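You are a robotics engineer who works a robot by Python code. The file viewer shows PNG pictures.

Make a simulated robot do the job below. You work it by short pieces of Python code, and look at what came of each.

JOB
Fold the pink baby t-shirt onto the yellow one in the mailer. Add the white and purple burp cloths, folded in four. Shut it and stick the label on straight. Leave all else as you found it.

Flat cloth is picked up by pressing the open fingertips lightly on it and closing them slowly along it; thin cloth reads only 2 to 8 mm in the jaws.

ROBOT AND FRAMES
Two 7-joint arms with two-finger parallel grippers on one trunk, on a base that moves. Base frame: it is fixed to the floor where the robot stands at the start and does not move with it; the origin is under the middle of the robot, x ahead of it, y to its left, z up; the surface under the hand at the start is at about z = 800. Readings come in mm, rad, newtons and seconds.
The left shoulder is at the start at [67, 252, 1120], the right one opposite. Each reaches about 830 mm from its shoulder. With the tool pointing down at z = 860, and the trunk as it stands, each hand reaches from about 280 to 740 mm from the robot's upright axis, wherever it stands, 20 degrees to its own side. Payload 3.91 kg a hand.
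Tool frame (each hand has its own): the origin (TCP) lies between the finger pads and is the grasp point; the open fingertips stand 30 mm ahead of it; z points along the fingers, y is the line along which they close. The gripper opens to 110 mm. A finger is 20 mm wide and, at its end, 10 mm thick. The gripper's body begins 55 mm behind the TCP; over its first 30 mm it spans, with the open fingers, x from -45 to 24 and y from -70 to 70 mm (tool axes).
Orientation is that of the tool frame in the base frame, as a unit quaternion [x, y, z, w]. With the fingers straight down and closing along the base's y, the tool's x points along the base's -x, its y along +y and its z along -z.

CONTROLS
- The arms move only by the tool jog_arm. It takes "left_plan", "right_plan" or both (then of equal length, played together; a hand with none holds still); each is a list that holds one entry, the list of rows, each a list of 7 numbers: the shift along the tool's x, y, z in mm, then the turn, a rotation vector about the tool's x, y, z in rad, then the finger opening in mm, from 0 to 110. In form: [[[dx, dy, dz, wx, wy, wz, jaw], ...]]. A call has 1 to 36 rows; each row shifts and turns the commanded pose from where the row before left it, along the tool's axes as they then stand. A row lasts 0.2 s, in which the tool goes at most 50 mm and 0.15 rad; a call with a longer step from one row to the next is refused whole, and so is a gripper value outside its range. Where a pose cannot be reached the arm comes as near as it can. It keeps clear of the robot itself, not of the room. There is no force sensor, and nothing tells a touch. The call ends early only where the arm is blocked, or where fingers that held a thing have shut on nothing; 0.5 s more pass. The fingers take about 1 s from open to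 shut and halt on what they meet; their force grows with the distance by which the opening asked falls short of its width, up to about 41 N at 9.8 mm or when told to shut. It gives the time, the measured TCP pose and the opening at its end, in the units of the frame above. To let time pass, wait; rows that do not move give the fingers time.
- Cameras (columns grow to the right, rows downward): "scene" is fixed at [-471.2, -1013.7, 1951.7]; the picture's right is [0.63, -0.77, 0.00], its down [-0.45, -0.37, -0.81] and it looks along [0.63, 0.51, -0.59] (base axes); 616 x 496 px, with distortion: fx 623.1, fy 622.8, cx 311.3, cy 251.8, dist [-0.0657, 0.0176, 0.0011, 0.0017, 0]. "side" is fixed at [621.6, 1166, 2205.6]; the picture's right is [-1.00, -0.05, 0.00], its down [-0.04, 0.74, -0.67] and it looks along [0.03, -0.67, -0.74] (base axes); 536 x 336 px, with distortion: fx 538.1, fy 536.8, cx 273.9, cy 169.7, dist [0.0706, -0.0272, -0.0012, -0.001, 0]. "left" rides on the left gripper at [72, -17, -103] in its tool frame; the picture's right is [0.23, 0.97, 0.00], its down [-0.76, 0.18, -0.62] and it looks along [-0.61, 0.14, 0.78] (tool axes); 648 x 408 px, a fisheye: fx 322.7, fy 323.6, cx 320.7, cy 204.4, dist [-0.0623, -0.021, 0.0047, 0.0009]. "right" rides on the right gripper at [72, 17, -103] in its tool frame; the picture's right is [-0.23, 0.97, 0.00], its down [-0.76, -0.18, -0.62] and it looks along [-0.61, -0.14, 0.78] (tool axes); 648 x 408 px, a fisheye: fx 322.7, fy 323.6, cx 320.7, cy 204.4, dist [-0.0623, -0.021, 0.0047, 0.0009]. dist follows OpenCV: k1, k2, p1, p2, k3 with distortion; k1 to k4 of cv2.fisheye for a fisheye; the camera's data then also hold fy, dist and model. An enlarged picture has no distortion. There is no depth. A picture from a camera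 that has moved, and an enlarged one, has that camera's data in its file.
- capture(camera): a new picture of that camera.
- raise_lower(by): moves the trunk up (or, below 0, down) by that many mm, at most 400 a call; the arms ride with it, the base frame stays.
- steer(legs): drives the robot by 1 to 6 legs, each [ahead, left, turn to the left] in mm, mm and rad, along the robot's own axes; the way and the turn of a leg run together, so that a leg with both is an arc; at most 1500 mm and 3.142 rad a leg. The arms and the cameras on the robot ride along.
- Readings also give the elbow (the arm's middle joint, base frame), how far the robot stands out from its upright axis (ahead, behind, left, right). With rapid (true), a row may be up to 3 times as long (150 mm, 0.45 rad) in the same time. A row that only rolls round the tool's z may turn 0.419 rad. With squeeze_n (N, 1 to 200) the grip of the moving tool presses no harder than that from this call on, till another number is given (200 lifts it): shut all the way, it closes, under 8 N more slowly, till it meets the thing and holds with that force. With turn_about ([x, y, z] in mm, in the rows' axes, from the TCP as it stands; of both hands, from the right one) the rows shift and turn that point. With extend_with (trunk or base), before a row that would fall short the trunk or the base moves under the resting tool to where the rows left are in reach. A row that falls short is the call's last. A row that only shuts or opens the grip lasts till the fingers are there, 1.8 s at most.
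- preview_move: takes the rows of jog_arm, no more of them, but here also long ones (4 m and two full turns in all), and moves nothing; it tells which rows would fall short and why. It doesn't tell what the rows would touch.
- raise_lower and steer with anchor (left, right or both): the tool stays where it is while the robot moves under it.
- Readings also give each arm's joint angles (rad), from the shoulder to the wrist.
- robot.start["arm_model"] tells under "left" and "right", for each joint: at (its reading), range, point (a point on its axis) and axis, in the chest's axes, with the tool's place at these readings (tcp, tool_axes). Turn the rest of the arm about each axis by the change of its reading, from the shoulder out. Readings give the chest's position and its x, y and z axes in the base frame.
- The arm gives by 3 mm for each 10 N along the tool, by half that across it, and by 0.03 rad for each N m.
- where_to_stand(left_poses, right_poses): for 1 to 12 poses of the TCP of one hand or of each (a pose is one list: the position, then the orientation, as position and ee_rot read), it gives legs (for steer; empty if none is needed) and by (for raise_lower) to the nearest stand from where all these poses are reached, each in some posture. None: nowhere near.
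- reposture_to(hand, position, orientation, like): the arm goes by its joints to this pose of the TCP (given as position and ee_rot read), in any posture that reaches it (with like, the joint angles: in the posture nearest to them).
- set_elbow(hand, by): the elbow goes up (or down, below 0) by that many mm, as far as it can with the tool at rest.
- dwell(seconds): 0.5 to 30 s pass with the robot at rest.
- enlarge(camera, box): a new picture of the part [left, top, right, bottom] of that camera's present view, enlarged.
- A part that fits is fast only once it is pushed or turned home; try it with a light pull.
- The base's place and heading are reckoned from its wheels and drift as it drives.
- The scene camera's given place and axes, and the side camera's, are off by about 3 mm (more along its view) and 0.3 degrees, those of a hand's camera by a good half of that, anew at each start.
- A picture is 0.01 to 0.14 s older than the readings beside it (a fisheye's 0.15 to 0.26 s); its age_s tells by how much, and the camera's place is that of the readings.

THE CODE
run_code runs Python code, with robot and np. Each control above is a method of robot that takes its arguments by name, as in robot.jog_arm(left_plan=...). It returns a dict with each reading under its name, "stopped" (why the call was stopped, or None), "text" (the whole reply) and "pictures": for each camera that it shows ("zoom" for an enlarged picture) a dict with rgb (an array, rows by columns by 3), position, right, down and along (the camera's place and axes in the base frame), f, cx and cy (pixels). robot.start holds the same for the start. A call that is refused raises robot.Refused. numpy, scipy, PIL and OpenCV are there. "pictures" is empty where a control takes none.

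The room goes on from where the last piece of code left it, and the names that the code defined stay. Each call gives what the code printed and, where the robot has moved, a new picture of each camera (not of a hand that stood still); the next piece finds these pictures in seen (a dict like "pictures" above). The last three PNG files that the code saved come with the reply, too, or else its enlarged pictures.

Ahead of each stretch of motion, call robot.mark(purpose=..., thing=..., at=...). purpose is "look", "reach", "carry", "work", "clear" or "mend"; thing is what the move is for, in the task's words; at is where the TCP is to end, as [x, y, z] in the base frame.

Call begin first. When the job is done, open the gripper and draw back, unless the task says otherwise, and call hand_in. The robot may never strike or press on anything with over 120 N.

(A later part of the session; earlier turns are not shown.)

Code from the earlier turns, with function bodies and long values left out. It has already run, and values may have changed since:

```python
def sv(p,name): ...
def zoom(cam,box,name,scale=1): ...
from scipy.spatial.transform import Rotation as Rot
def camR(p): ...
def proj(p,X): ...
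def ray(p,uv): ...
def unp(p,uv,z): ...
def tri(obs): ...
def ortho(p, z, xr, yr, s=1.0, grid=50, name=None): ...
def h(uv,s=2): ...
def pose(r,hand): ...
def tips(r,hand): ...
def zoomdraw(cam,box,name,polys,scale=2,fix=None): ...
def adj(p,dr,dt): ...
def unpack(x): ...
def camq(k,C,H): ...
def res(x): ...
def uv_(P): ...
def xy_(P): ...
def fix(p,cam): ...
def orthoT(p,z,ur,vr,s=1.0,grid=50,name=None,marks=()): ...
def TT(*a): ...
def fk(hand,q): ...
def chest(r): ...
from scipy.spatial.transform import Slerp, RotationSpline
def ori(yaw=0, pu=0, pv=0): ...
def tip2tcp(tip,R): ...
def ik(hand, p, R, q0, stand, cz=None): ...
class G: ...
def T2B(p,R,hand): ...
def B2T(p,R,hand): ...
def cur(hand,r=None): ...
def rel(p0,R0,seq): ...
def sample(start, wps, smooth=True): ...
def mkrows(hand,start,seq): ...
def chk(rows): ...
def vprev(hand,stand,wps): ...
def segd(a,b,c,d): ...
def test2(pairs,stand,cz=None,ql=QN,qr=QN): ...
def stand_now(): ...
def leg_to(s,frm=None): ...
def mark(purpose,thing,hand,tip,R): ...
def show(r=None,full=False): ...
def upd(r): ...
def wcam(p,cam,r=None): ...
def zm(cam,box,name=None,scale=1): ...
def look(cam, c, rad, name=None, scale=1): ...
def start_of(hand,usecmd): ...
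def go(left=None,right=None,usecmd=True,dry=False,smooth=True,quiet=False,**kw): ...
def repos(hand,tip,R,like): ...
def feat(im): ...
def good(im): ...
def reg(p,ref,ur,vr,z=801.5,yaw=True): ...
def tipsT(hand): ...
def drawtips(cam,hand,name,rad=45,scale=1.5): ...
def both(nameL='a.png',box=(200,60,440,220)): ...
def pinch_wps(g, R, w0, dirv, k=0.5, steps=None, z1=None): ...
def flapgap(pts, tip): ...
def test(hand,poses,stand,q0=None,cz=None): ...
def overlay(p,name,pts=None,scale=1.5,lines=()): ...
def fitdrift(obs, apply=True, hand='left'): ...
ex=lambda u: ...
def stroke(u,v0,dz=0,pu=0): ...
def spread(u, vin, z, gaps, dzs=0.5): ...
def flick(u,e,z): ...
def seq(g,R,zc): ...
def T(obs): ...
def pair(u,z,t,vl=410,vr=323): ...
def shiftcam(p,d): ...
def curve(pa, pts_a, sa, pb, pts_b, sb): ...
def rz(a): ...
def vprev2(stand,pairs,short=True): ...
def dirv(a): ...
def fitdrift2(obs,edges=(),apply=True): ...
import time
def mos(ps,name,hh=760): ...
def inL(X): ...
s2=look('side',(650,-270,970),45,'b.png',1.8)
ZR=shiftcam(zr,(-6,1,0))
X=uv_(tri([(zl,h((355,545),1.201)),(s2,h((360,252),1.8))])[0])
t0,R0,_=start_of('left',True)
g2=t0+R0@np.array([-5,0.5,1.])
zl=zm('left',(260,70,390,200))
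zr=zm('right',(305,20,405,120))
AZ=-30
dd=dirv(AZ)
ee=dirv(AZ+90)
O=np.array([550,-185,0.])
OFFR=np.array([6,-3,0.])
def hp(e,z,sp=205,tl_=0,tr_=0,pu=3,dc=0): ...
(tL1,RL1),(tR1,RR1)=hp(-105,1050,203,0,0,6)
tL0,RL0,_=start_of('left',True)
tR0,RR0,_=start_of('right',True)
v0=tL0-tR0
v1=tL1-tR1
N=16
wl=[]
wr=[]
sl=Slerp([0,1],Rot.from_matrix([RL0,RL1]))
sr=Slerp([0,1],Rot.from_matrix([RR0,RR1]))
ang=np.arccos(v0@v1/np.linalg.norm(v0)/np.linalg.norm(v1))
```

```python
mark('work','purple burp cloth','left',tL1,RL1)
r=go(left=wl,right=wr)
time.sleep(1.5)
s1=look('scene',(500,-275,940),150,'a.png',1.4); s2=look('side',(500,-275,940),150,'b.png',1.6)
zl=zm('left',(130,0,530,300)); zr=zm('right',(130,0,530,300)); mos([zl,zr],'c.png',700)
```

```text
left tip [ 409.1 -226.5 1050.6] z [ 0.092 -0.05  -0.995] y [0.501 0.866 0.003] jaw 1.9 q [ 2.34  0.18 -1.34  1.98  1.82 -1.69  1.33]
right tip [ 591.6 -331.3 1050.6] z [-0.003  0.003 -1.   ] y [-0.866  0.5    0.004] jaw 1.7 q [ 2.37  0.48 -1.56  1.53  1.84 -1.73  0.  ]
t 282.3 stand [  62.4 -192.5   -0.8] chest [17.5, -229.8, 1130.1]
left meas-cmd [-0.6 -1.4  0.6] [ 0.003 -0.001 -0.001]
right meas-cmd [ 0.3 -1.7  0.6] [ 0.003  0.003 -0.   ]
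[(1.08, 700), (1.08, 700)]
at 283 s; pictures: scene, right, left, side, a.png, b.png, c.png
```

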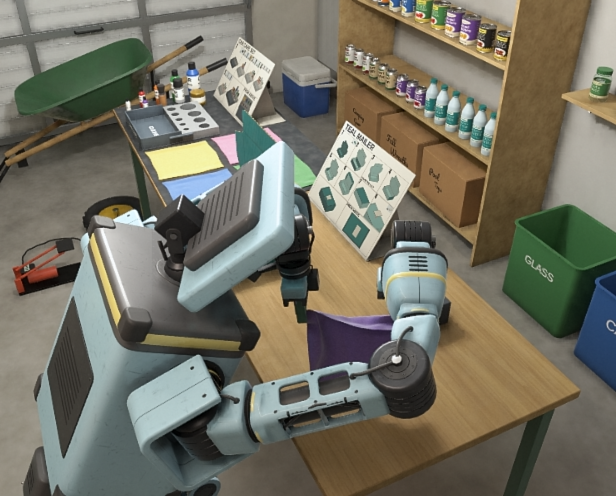

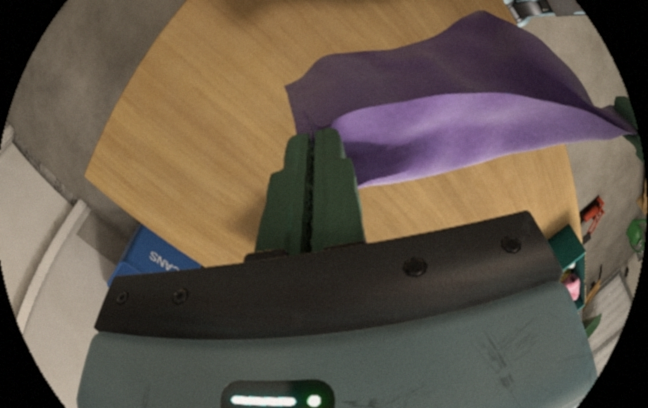

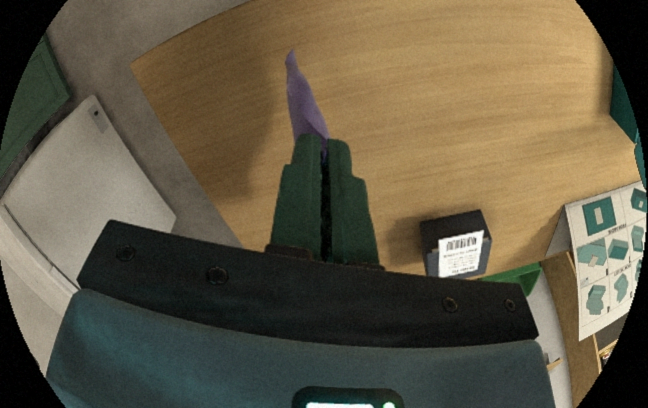

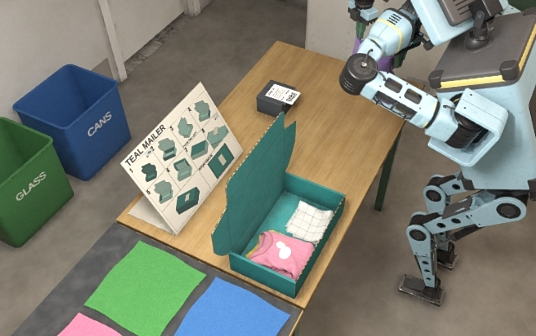

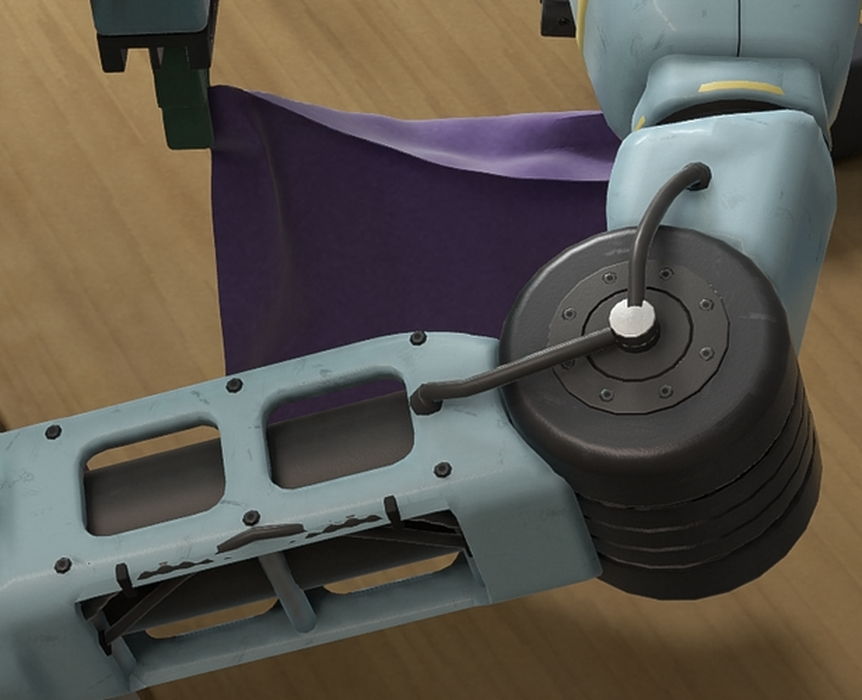

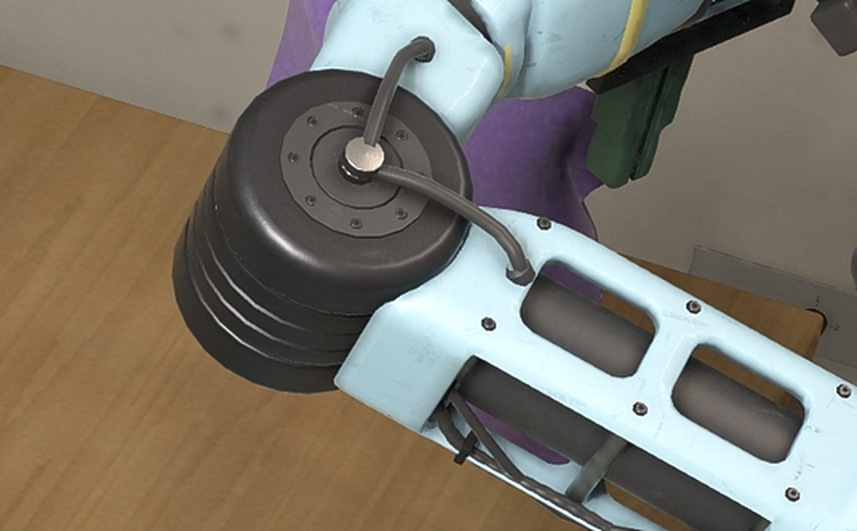

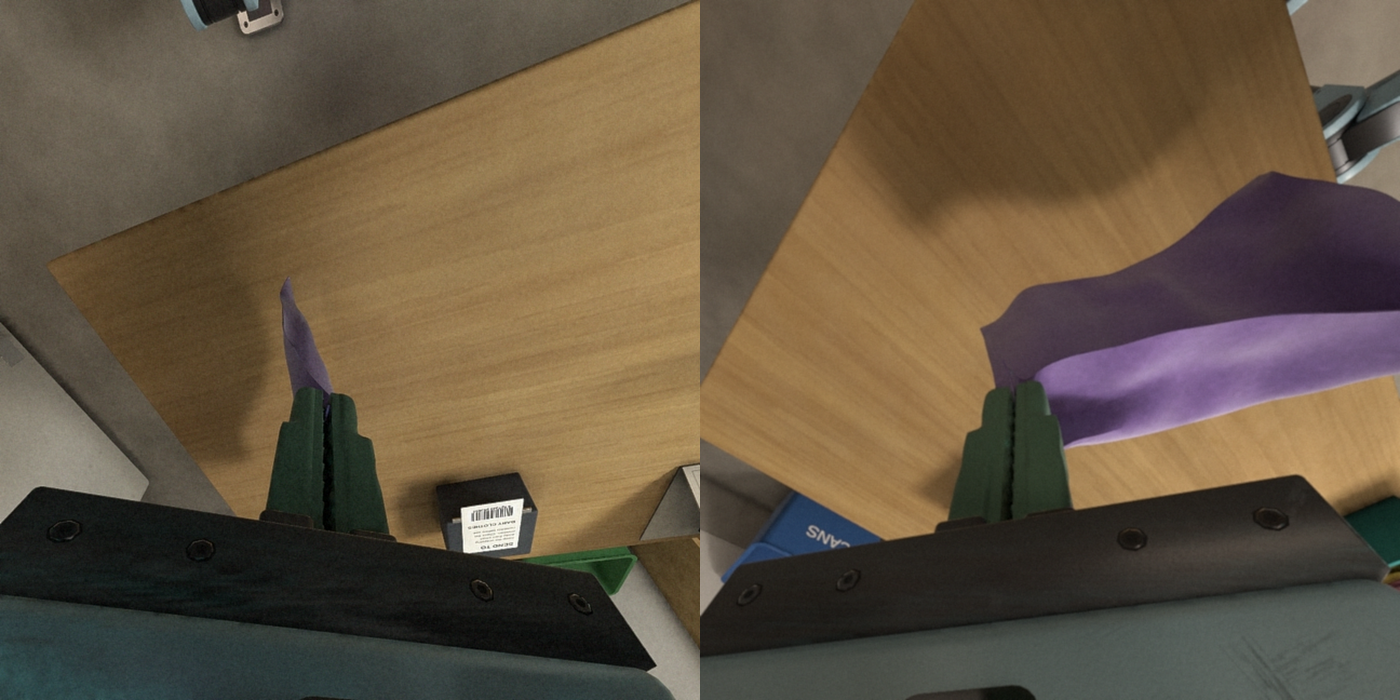

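```python
seq=[(-98,1005,0,2),(-65,965,-6,2),(-10,932,-12,2),(45,912,-15,2),(88,903,-15,3)]
wl=[];wr=[]
for e,z,tl_,n in seq:
    (a_,Ra),(b_,Rb)=hp(e,z,204,tl_,tl_*0.6,3); wl.append((a_,Ra,0,n)); wr.append((b_,Rb,0,n))
r=go(left=wl,right=wr,dry=True)
if 'every row' in r['text']:
    mark('work','purple burp cloth','left',wl[-1][0],wl[-1][1])
    r=go(left=wl,right=wr)
    s1=look('scene',(550,-185,830),170,'a.png',1.4)
    zl=zm('left',(100,0,450,260)); zr=zm('right',(180,0,630,260)); mos([zl,zr],'c.png',700)
```

```text
left 11 rows, max step (np.float64(34.4), np.float64(0.052))
right 11 rows, max step (np.float64(33.8), np.float64(0.031))
right hand would fall short: row 9, 10, 11 (row 9: the arm would meet the robot's body; short by 4.0 mm and 0.0 rad; no clear posture reaches the last pose from here; it does with the base 100.0 mm ahead and 0.0 to the left; it does with the tool turned by [0.297, -0.436, 0.0] rad about the base axes; with extend_with the robot looks for a place from which the rows are in reach)
at 283 s; pictures: scene, side
```

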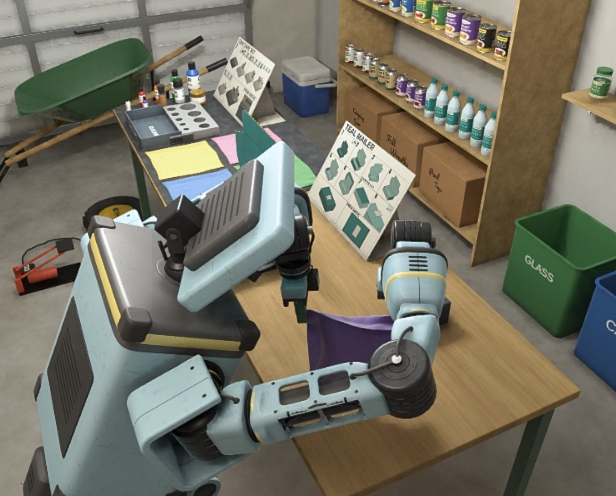

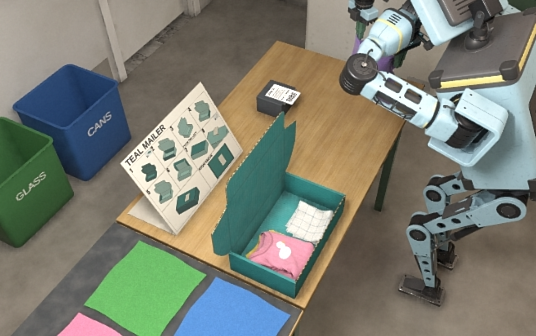

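```python
seq=[(-98,1005,0,0,2),(-65,965,-6,2,2),(-10,932,-12,4,2),(45,912,-15,6,2),(85,903,-15,8,3)]
wl=[];wr=[]
for e,z,tl_,tr_,n in seq:
    (a_,Ra),(b_,Rb)=hp(e,z,204,tl_,tr_,3); wl.append((a_,Ra,0,n)); wr.append((b_,Rb,0,n))
r=go(left=wl,right=wr,dry=True)
if 'every row' in r['text']:
    mark('work','purple burp cloth','left',wl[-1][0],wl[-1][1])
    r=go(left=wl,right=wr)
    s1=look('scene',(550,-185,830),170,'a.png',1.4)
    zl=zm('left',(100,0,450,260)); zr=zm('right',(180,0,630,260)); mos([zl,zr],'c.png',700)
```

```text
left 11 rows, max step (np.float64(34.4), np.float64(0.052))
right 11 rows, max step (np.float64(32.4), np.float64(0.017))
every row is in reach
left tip [503.9 -61.  902.7] z [-0.08  -0.249 -0.965] y [ 0.484  0.837 -0.256] jaw 1.9 q [ 1.92  0.79 -1.42  2.    1.67 -1.45  0.7 ]
right tip [ 686.6 -166.2  903. ] z [ 0.068  0.12  -0.99 ] y [-0.867  0.499  0.001] jaw 1.7 q [ 2.08 -0.02 -1.6   0.89  1.62 -1.42 -0.15]
t 285.9 stand [  62.4 -192.5   -0.8] chest [17.5, -229.9, 1130.8]
left meas-cmd [-0.4 -0.6 -0.2] [ 0.001 -0.003  0.   ]
right meas-cmd [-0.2 -0.8 -0. ] [-0.     0.001  0.002]
[(1.08, 700), (1.08, 700)]
at 286 s; pictures: scene, right, left, side, a.png, c.png
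```

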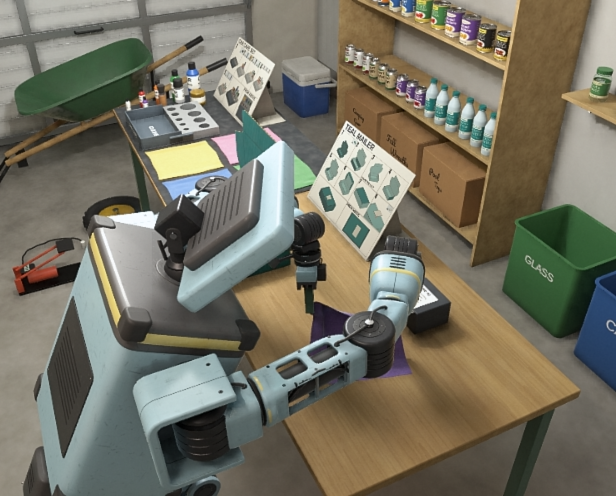

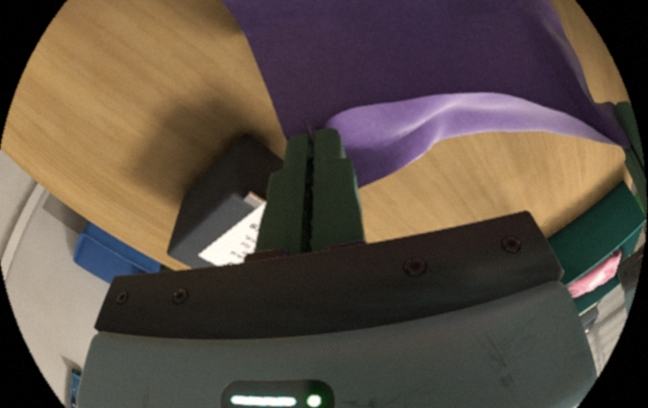

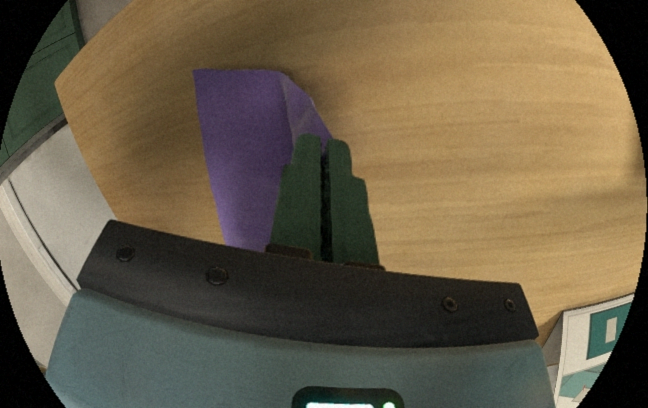

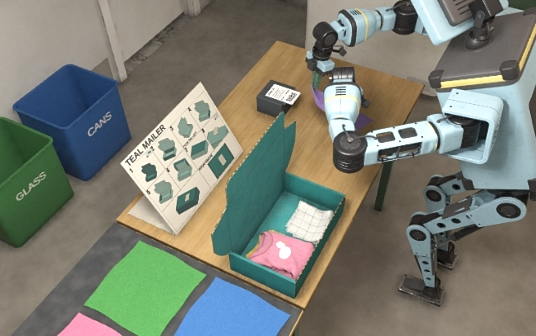

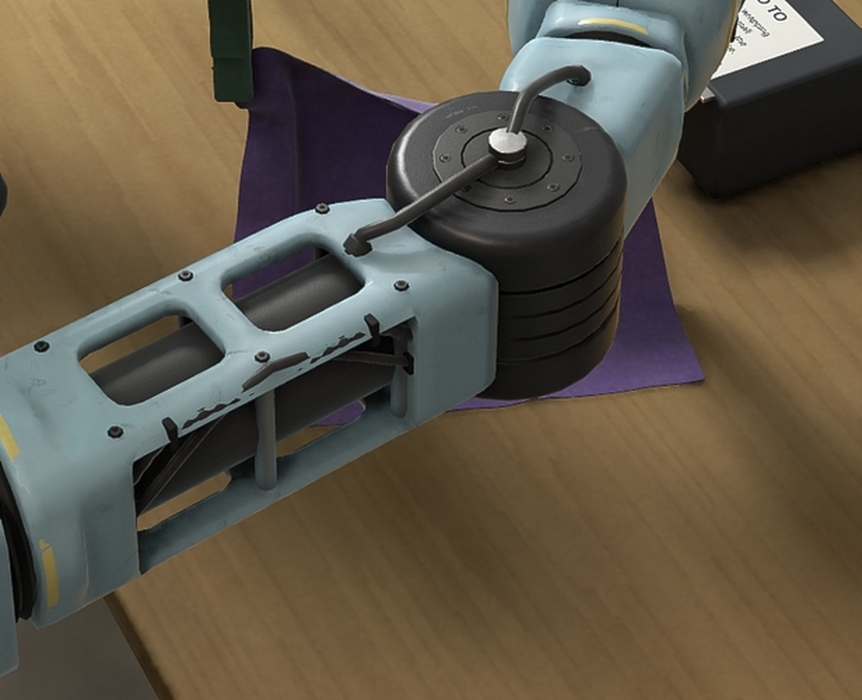

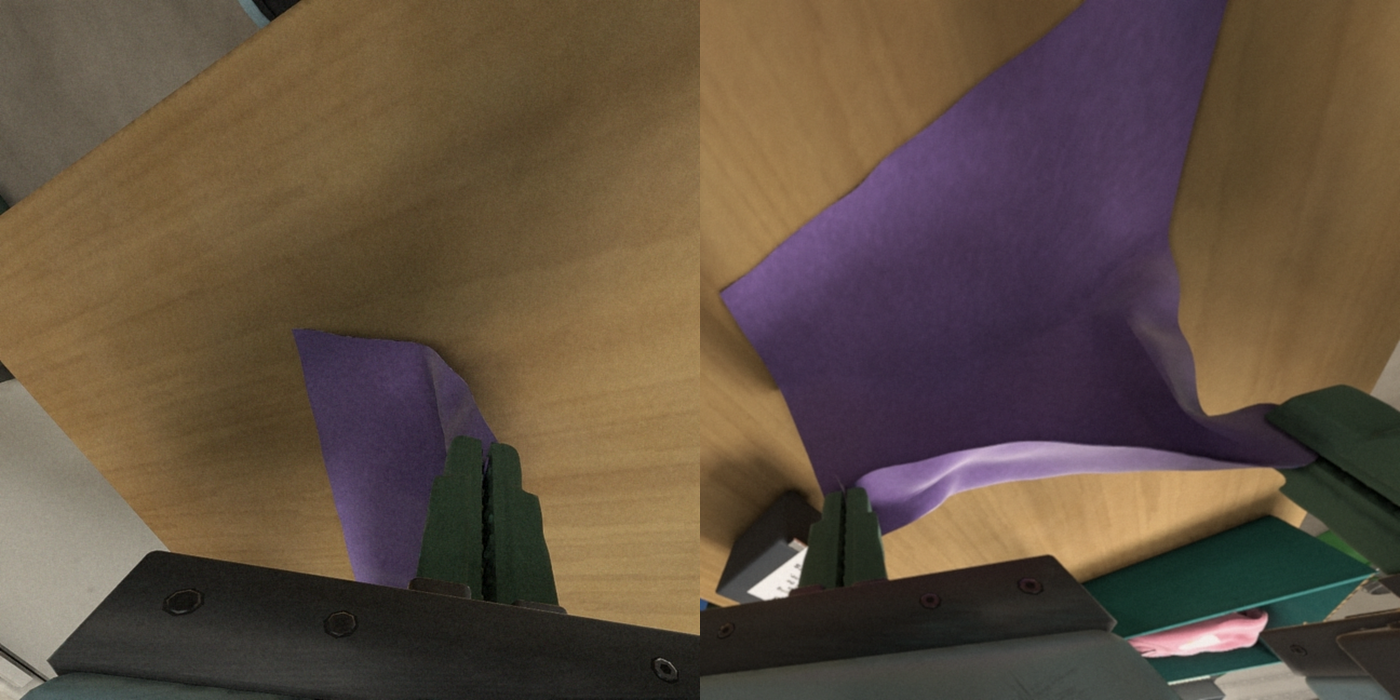

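```python
def de(X):
    X=np.array(X,float)-O; return np.array([X@dd,X@ee,X[2]]).round(1)
def P(p,px,s,z=800): return uv_(unp(p,h(px,s),z))[0]
Dp=P(zl,(293,329),1.08); Bs=P(s1,(705,381),1.4); Br=P(zr,(21,291),1.08)
print('D',de(Dp),'B scene',de(Bs),'B right told',de(Br),(Br-Bs).round(1),'side',np.linalg.norm(Dp-Bs))
print('near side edge',[de(P(zl,x,1.08)) for x in [(350,337),(400,341),(428,345)]])
print('free edge left',[de(P(zl,x,1.08)) for x in [(315,410),(335,500),(355,580)]])
print('free edge scene',[de(P(s1,x,1.4)) for x in [(600,391),(460,410),(320,427)]])
print('far edge scene',[de(P(s1,x,1.4)) for x in [(680,320),(665,260)]])
print('tips',de(cur('left')[0]),de(cur('right')[0]))
s2=look('side',(600,-150,860),110,'b.png',2)
zr2=zm('right',(265,85,385,205),'a.png',1.3)
```

```text
D [-81.8 -61.2 800. ] B scene [158.  -10.4 800. ] B right told [163.6 -16.1 800. ] [ 2.1 -7.7  0. ] side 245.1027476100304
near side edge [array([-88.7, -23.6, 800. ]), array([-96.2,   7.6, 800. ]), array([-99.2,  24.5, 800. ])]
free edge left [array([-32.3, -48.4, 800. ]), array([ 41.5, -33.8, 800. ]), array([130.3, -13.6, 800. ])]
free edge scene [array([101.6, -21.6, 800. ]), array([ 27.2, -40.3, 800. ]), array([-46.3, -57.5, 800. ])]
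far edge scene [array([146.8,  33.5, 800. ]), array([140.6,  79.2, 800. ])]
tips [-102.    84.3  902.7] [108.9  84.6 903. ]
at 286 s; pictures: b.png, a.png
```

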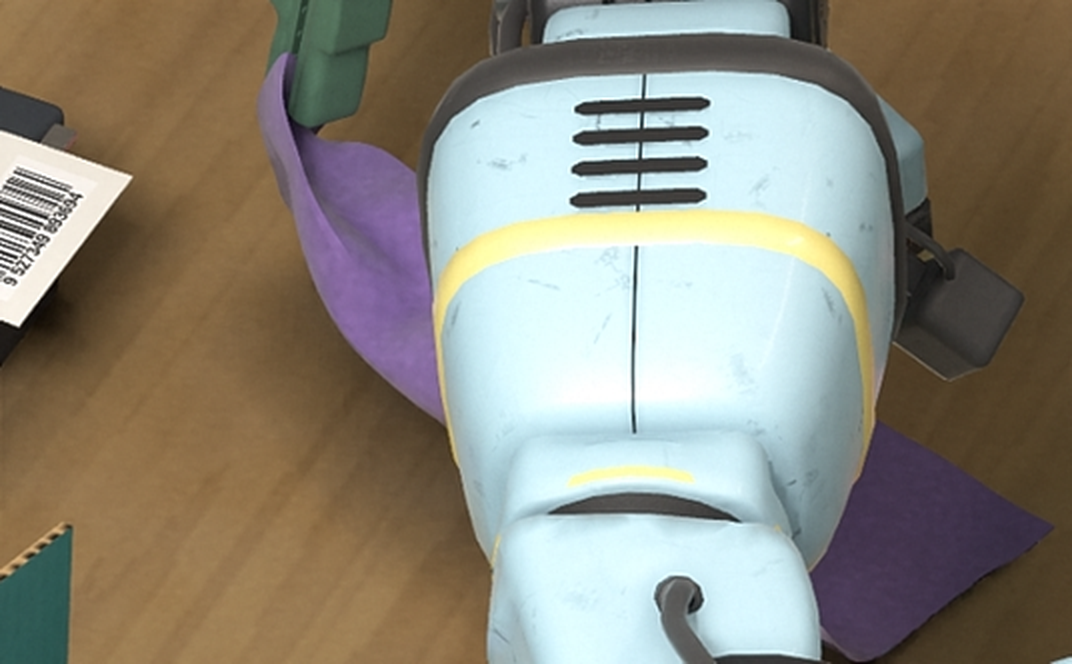

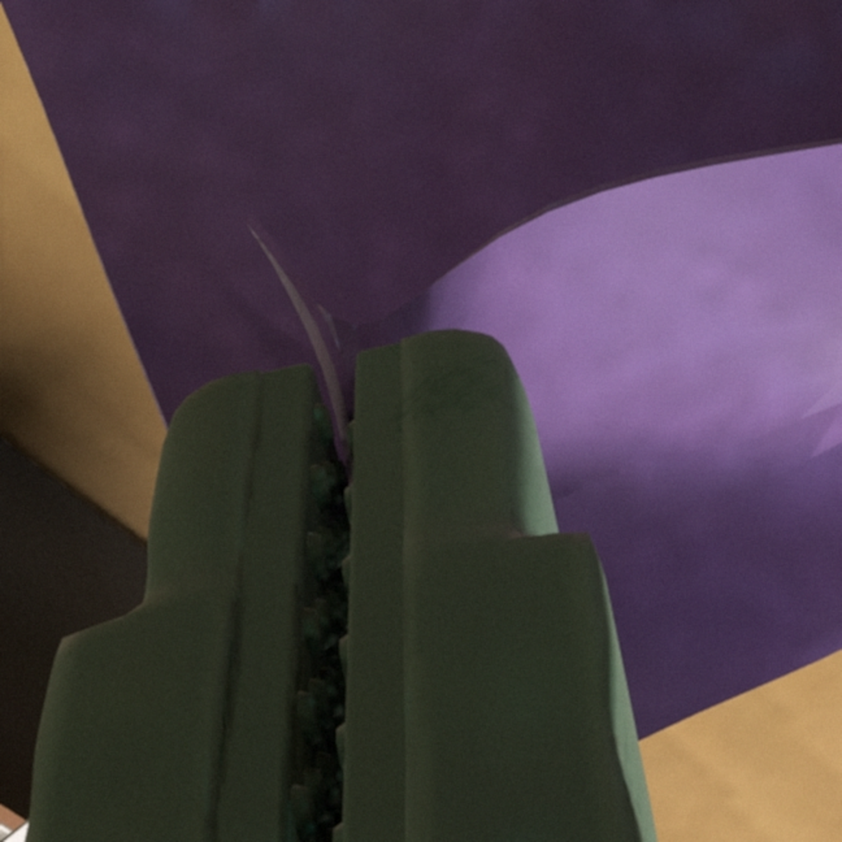

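```python
M=(Dp+Bs)/2; M[2]=0; d2=(Bs-Dp)/np.linalg.norm(Bs-Dp); AZ2=np.degrees(np.arctan2(d2[1],d2[0])); e2=dirv(AZ2+90); print(M,AZ2)
OFFR=np.array([3,-7,0.])
def F(d,e,z): return M+d*d2+e*e2+[0,0,z]
def Fi(X): X=np.array(X,float)-M; return np.array([X@d2,X@e2,X[2]]).round(1)
print(Fi(cur('left')[0]),Fi(cur('right')[0]-OFFR))
seq=[((-114,120,905),-3,(103,110,906),5,0,3),((-115,85,897),10,(107,84,897),3,-3,2),((-115,50,872),22,(108,51,871),0,-7,2),((-115,30,838),31,(108,32,836),0,-11,2),((-115,23,811),35,(108,26,807),0,-14,3)]
wl=[];wr=[]
for a_,tl_,b_,tr_,pr_,n in seq:
    wl.append((F(*a_),rz(AZ2)@ori(0,0,tl_),0,n)); wr.append((F(*b_)+OFFR,rz(AZ2)@ori(90,pr_,tr_),0,n))
print(wl[-1][0],wr[-1][0])
r=go(left=wl,right=wr,dry=True)
```

```text
[ 565.075  -235.0274    0.    ] -18.05343715080455
[-112.1  146.5  902.7] [ 89.2 108.8 903. ]
[ 462.8645 -177.5208  811.    ] [ 678.8155 -250.7771  807.    ]
left 12 rows, max step (np.float64(24.8), np.float64(0.113))
right 12 rows, max step (np.float64(21.6), np.float64(0.072))
every row is in reach
at 286 s; pictures: scene, side
```

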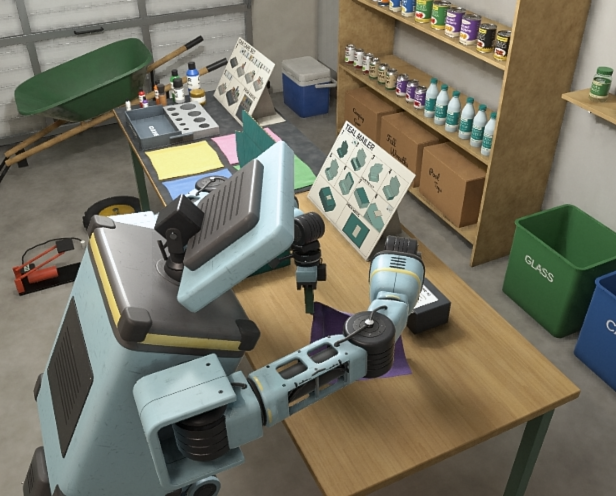

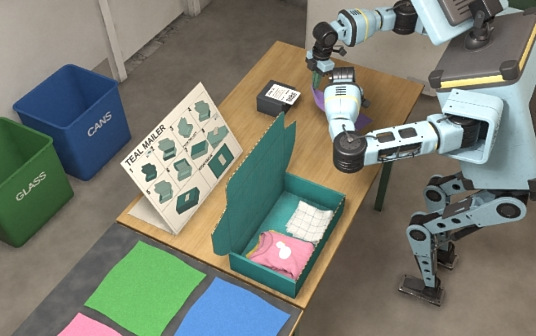

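```python
mark('work','purple burp cloth','left',wl[-1][0],wl[-1][1])
r=go(left=wl,right=wr)
s1=look('scene',F(0,60,810),160,'a.png',1.4)
zl=zm('left',(200,20,520,270)); zr=zm('right',(220,20,540,270)); mos([zl,zr],'c.png',778)
```

```text
left tip [ 463.2 -178.3  811.2] z [ 0.179  0.545 -0.819] y [0.255 0.779 0.573] jaw 1.9 q [ 2.07 -0.13 -1.98  1.65  1.49 -1.77  1.48]
right tip [ 678.4 -251.7  806.5] z [-0.227  0.072 -0.971] y [-0.924  0.299  0.238] jaw 1.7 q [ 1.91 -0.1  -1.63  0.42  1.72 -1.58 -0.76]
t 288.8 stand [  62.5 -192.5   -0.8] chest [17.5, -229.5, 1130.9]
left meas-cmd [ 0.3 -0.7  0.2] [-0.001 -0.001 -0.001]
right meas-cmd [-0.5 -0.9 -0.5] [-0.002 -0.003  0.002]
[(1.201, 778), (1.201, 778)]
at 289 s; pictures: scene, right, left, side, a.png, c.png
```

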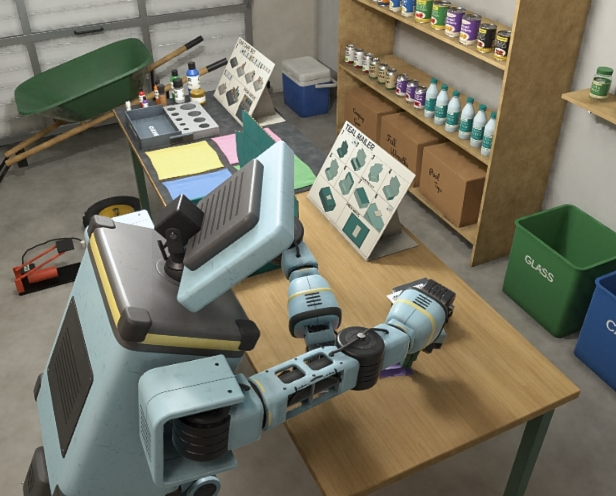

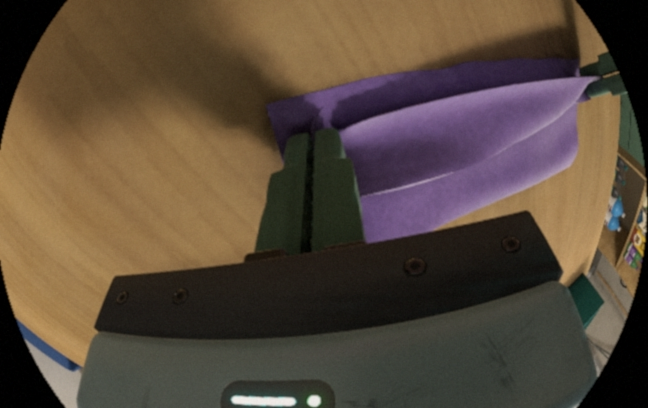

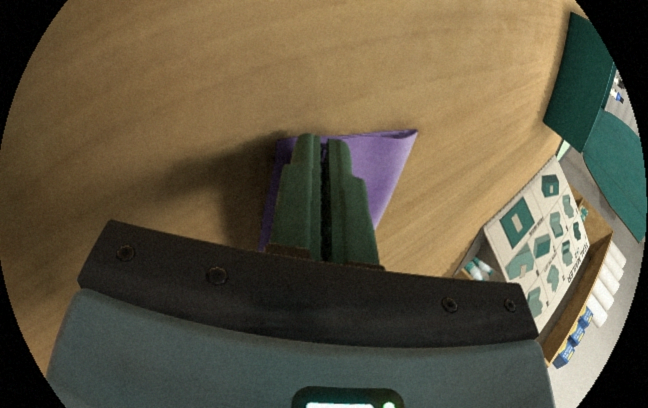

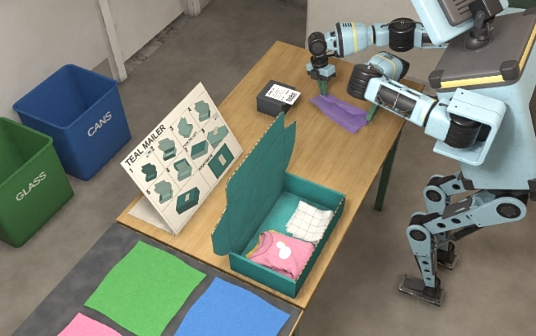

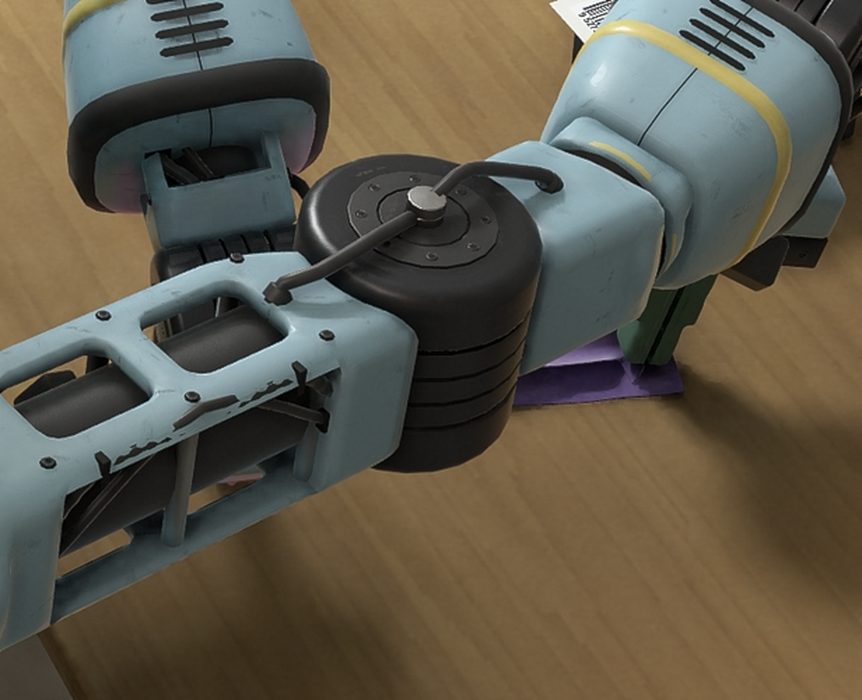

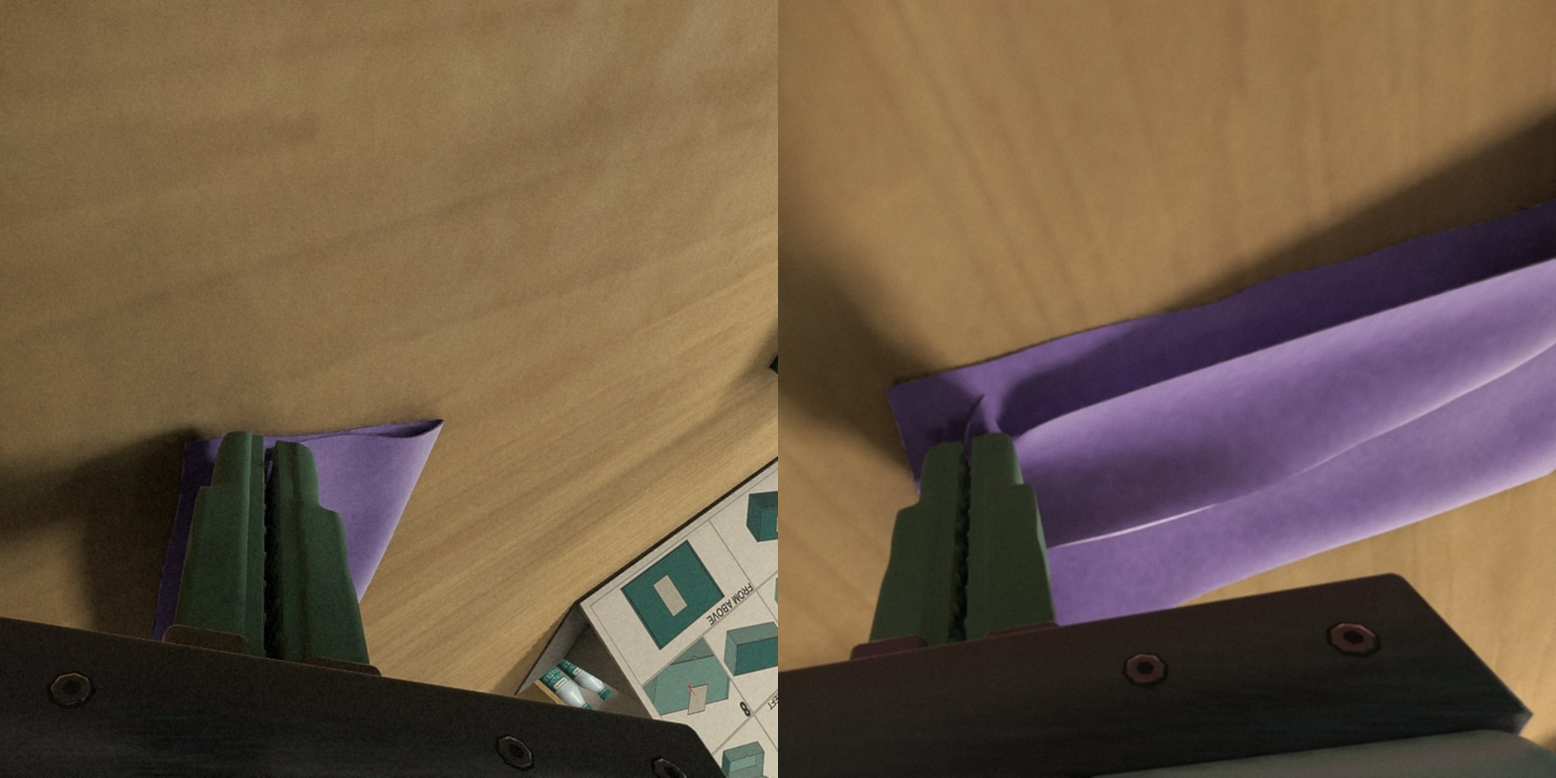

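```python
ZR=shiftcam(zr,-OFFR)
print('B',Fi(P(ZR,(110,386),1.201)),'scene',Fi(P(s1,(683,392),1.4)))
print('D',Fi(P(zl,(186,442),1.201)),'fold corner',Fi(P(zl,(442,420),1.201,805)))
print('C tip',Fi(P(ZR,(206,394),1.201,802)))
print('free edge',[Fi(P(ZR,x,1.201)) for x in [(300,325),(500,280),(700,225)]])
s2=look('side',F(0,60,810),140,'b.png',2.1)
zr2=zm('right',(330,30,640,250),'a.png',1.5); ZR2=shiftcam(zr2,-OFFR)
```

```text
B [124.1  -2.9 800. ] scene [124.6  -0.9 800. ]
D [-118.1    4.1  800. ] fold corner [-118.8  104.   805. ]
C tip [100.5   6.1 802. ]
free edge [array([ 71.8,  -3.2, 800. ]), array([ 14.1,   1.4, 800. ]), array([-47.5,   3.6, 800. ])]
at 289 s; pictures: b.png, a.png
```

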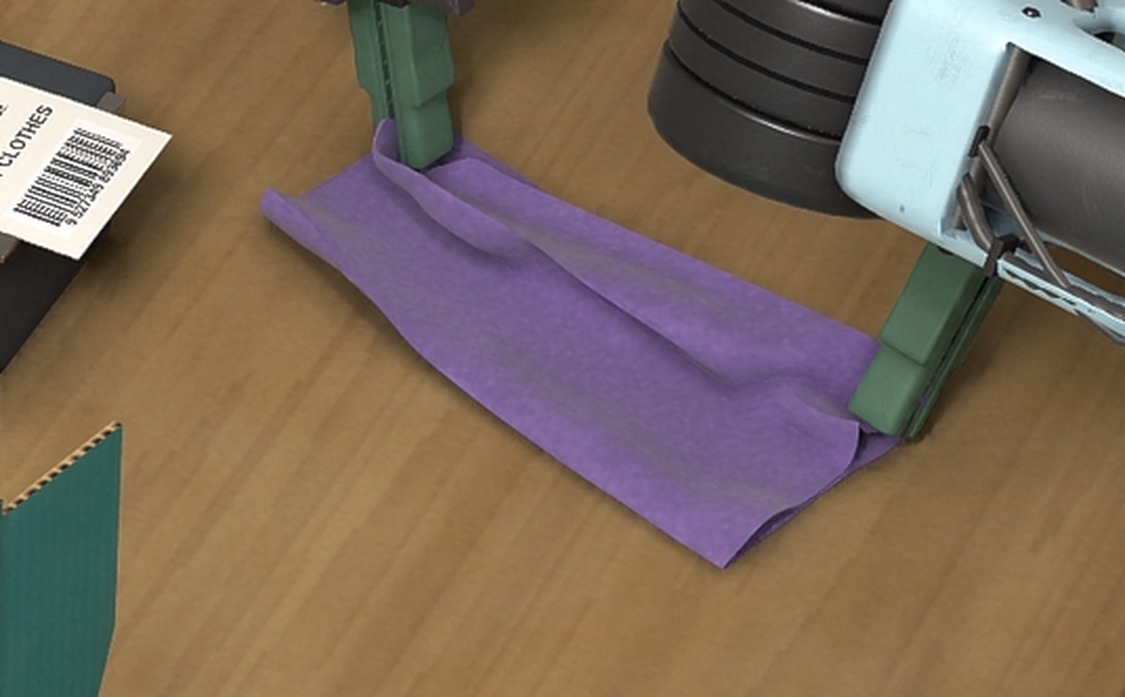

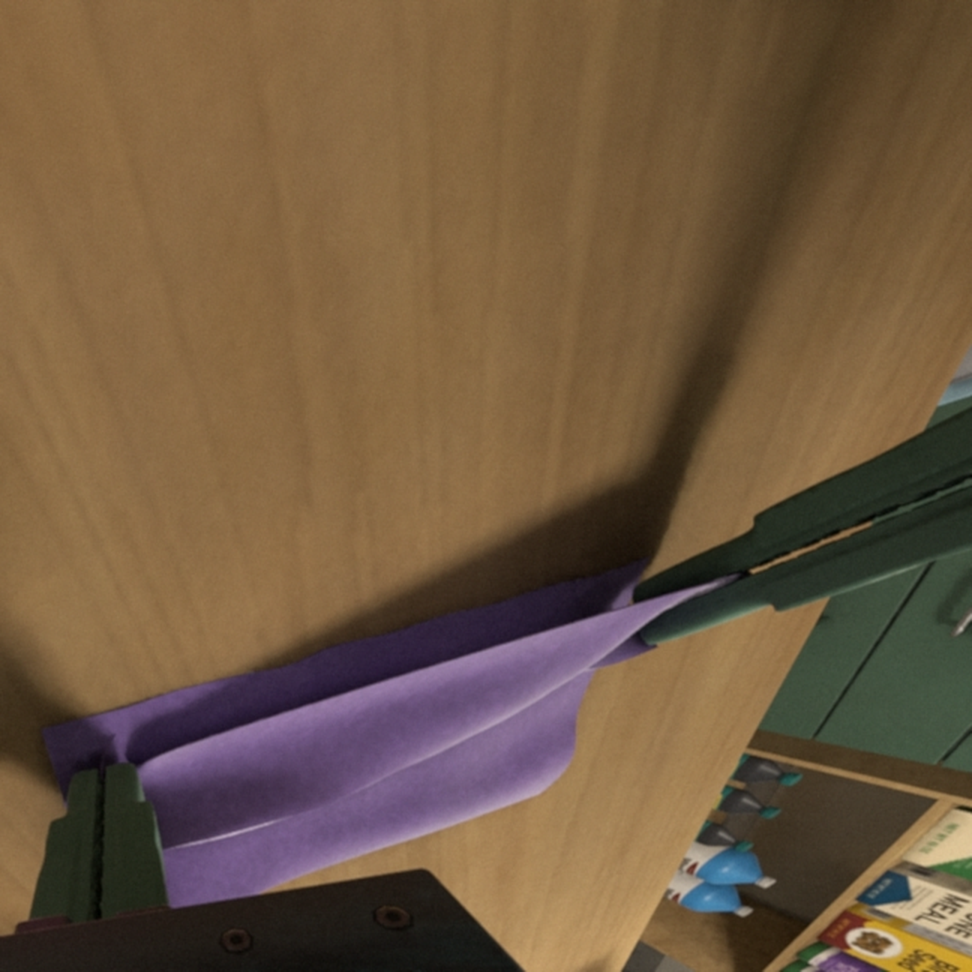

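```python
seq=[((-113,55,850),25,(109,55,845),-10,2),((-113,100,880),8,(109,98,872),-5,2),((-113,120,883),0,(109,116,874),-3,2),((-113,92,866),12,(109,90,858),-5,2),((-113,64,843),24,(110,63,837),-8,2),((-113,48,823),32,(110,48,818),-12,2),((-113,29,811),35,(110,29,807),-14,2)]
wl=[];wr=[]
for a_,tl_,b_,pr_,n in seq:
    wl.append((F(*a_),rz(AZ2)@ori(0,0,tl_),0,n)); wr.append((F(*b_)+OFFR,rz(AZ2)@ori(90,pr_,3 if b_[1]>80 else 0),0,n))
r=go(left=wl,right=wr,dry=True)
if 'every row' in r['text']:
    mark('mend','purple burp cloth','left',wl[-1][0],wl[-1][1])
    r=go(left=wl,right=wr)
    s2=look('side',F(0,60,810),140,'b.png',2.1)
    zl=zm('left',(200,20,520,270)); zr=zm('right',(220,20,540,270)); mos([zl,zr],'c.png',778)
```

```text
left 14 rows, max step (np.float64(34.4), np.float64(0.148))
right 14 rows, max step (np.float64(27.8), np.float64(0.051))
right hand would fall short: row 5, 6 (row 5: the arm is stretched; short by 12.0 mm and 0.017 rad; another posture of the arm reaches the last pose; with extend_with the robot looks for a place from which the rows are in reach)
at 289 s; pictures: scene, side
```

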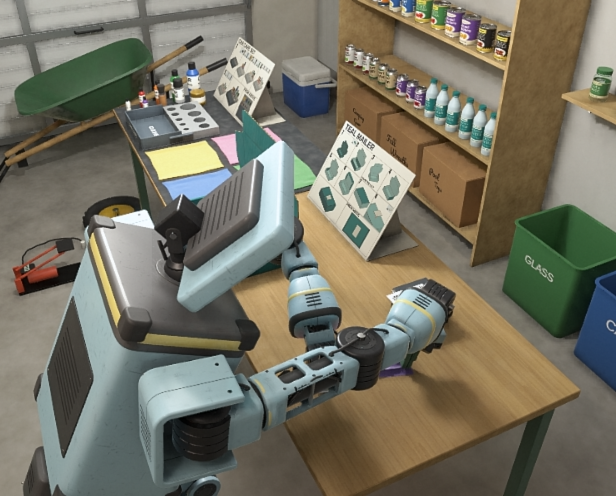

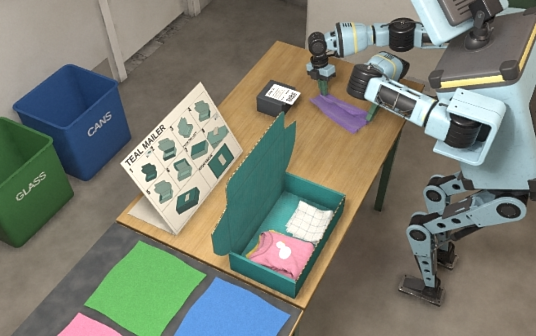

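```python
seq=[((-113,55,850),26,(109,55,845),-7,2,2),((-113,100,880),13,(109,98,872),-1,5,2),((-113,120,883),5,(109,116,874),1,6,2),((-113,92,866),14,(109,90,858),-1,5,2),((-113,64,843),24,(110,63,837),-6,2,2),((-113,48,823),32,(110,48,818),-10,0,2),((-113,29,811),35,(110,29,807),-12,0,2)]
wl=[];wr=[]
for a_,tl_,b_,pr_,tr_,n in seq:
    wl.append((F(*a_),rz(AZ2)@ori(0,0,tl_),0,n)); wr.append((F(*b_)+OFFR,rz(AZ2)@ori(90,pr_,tr_),0,n))
r=go(left=wl,right=wr,dry=True)
if 'every row' in r['text']:
    mark('mend','purple burp cloth','left',wl[-1][0],wl[-1][1])
    r=go(left=wl,right=wr)
    s2=look('side',F(0,60,810),140,'b.png',2.1)
    zl=zm('left',(200,20,520,270)); zr=zm('right',(220,20,540,270)); mos([zl,zr],'c.png',778)
```

```text
left 14 rows, max step (np.float64(33.4), np.float64(0.113))
right 14 rows, max step (np.float64(27.8), np.float64(0.064))
every row is in reach
left tip [ 466.2 -173.7  811.6] z [ 0.178  0.542 -0.821] y [0.251 0.782 0.57 ] jaw 1.9 q [ 2.06 -0.1  -1.96  1.66  1.48 -1.78  1.48]
right tip [ 681.3 -249.3  807.4] z [-0.193  0.064 -0.979] y [-0.93   0.305  0.203] jaw 1.7 q [ 1.91 -0.07 -1.63  0.5   1.7  -1.55 -0.71]
t 292.2 stand [  62.5 -192.5   -0.8] chest [17.6, -229.5, 1131.1]
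left meas-cmd [-0.4 -1.2  0.6] [-0.005 -0.002  0.002]
right meas-cmd [-0.5 -0.7  0.5] [-0.001 -0.005 -0.002]
[(1.201, 778), (1.201, 778)]
at 292 s; pictures: scene, left, side, b.png, c.png
```

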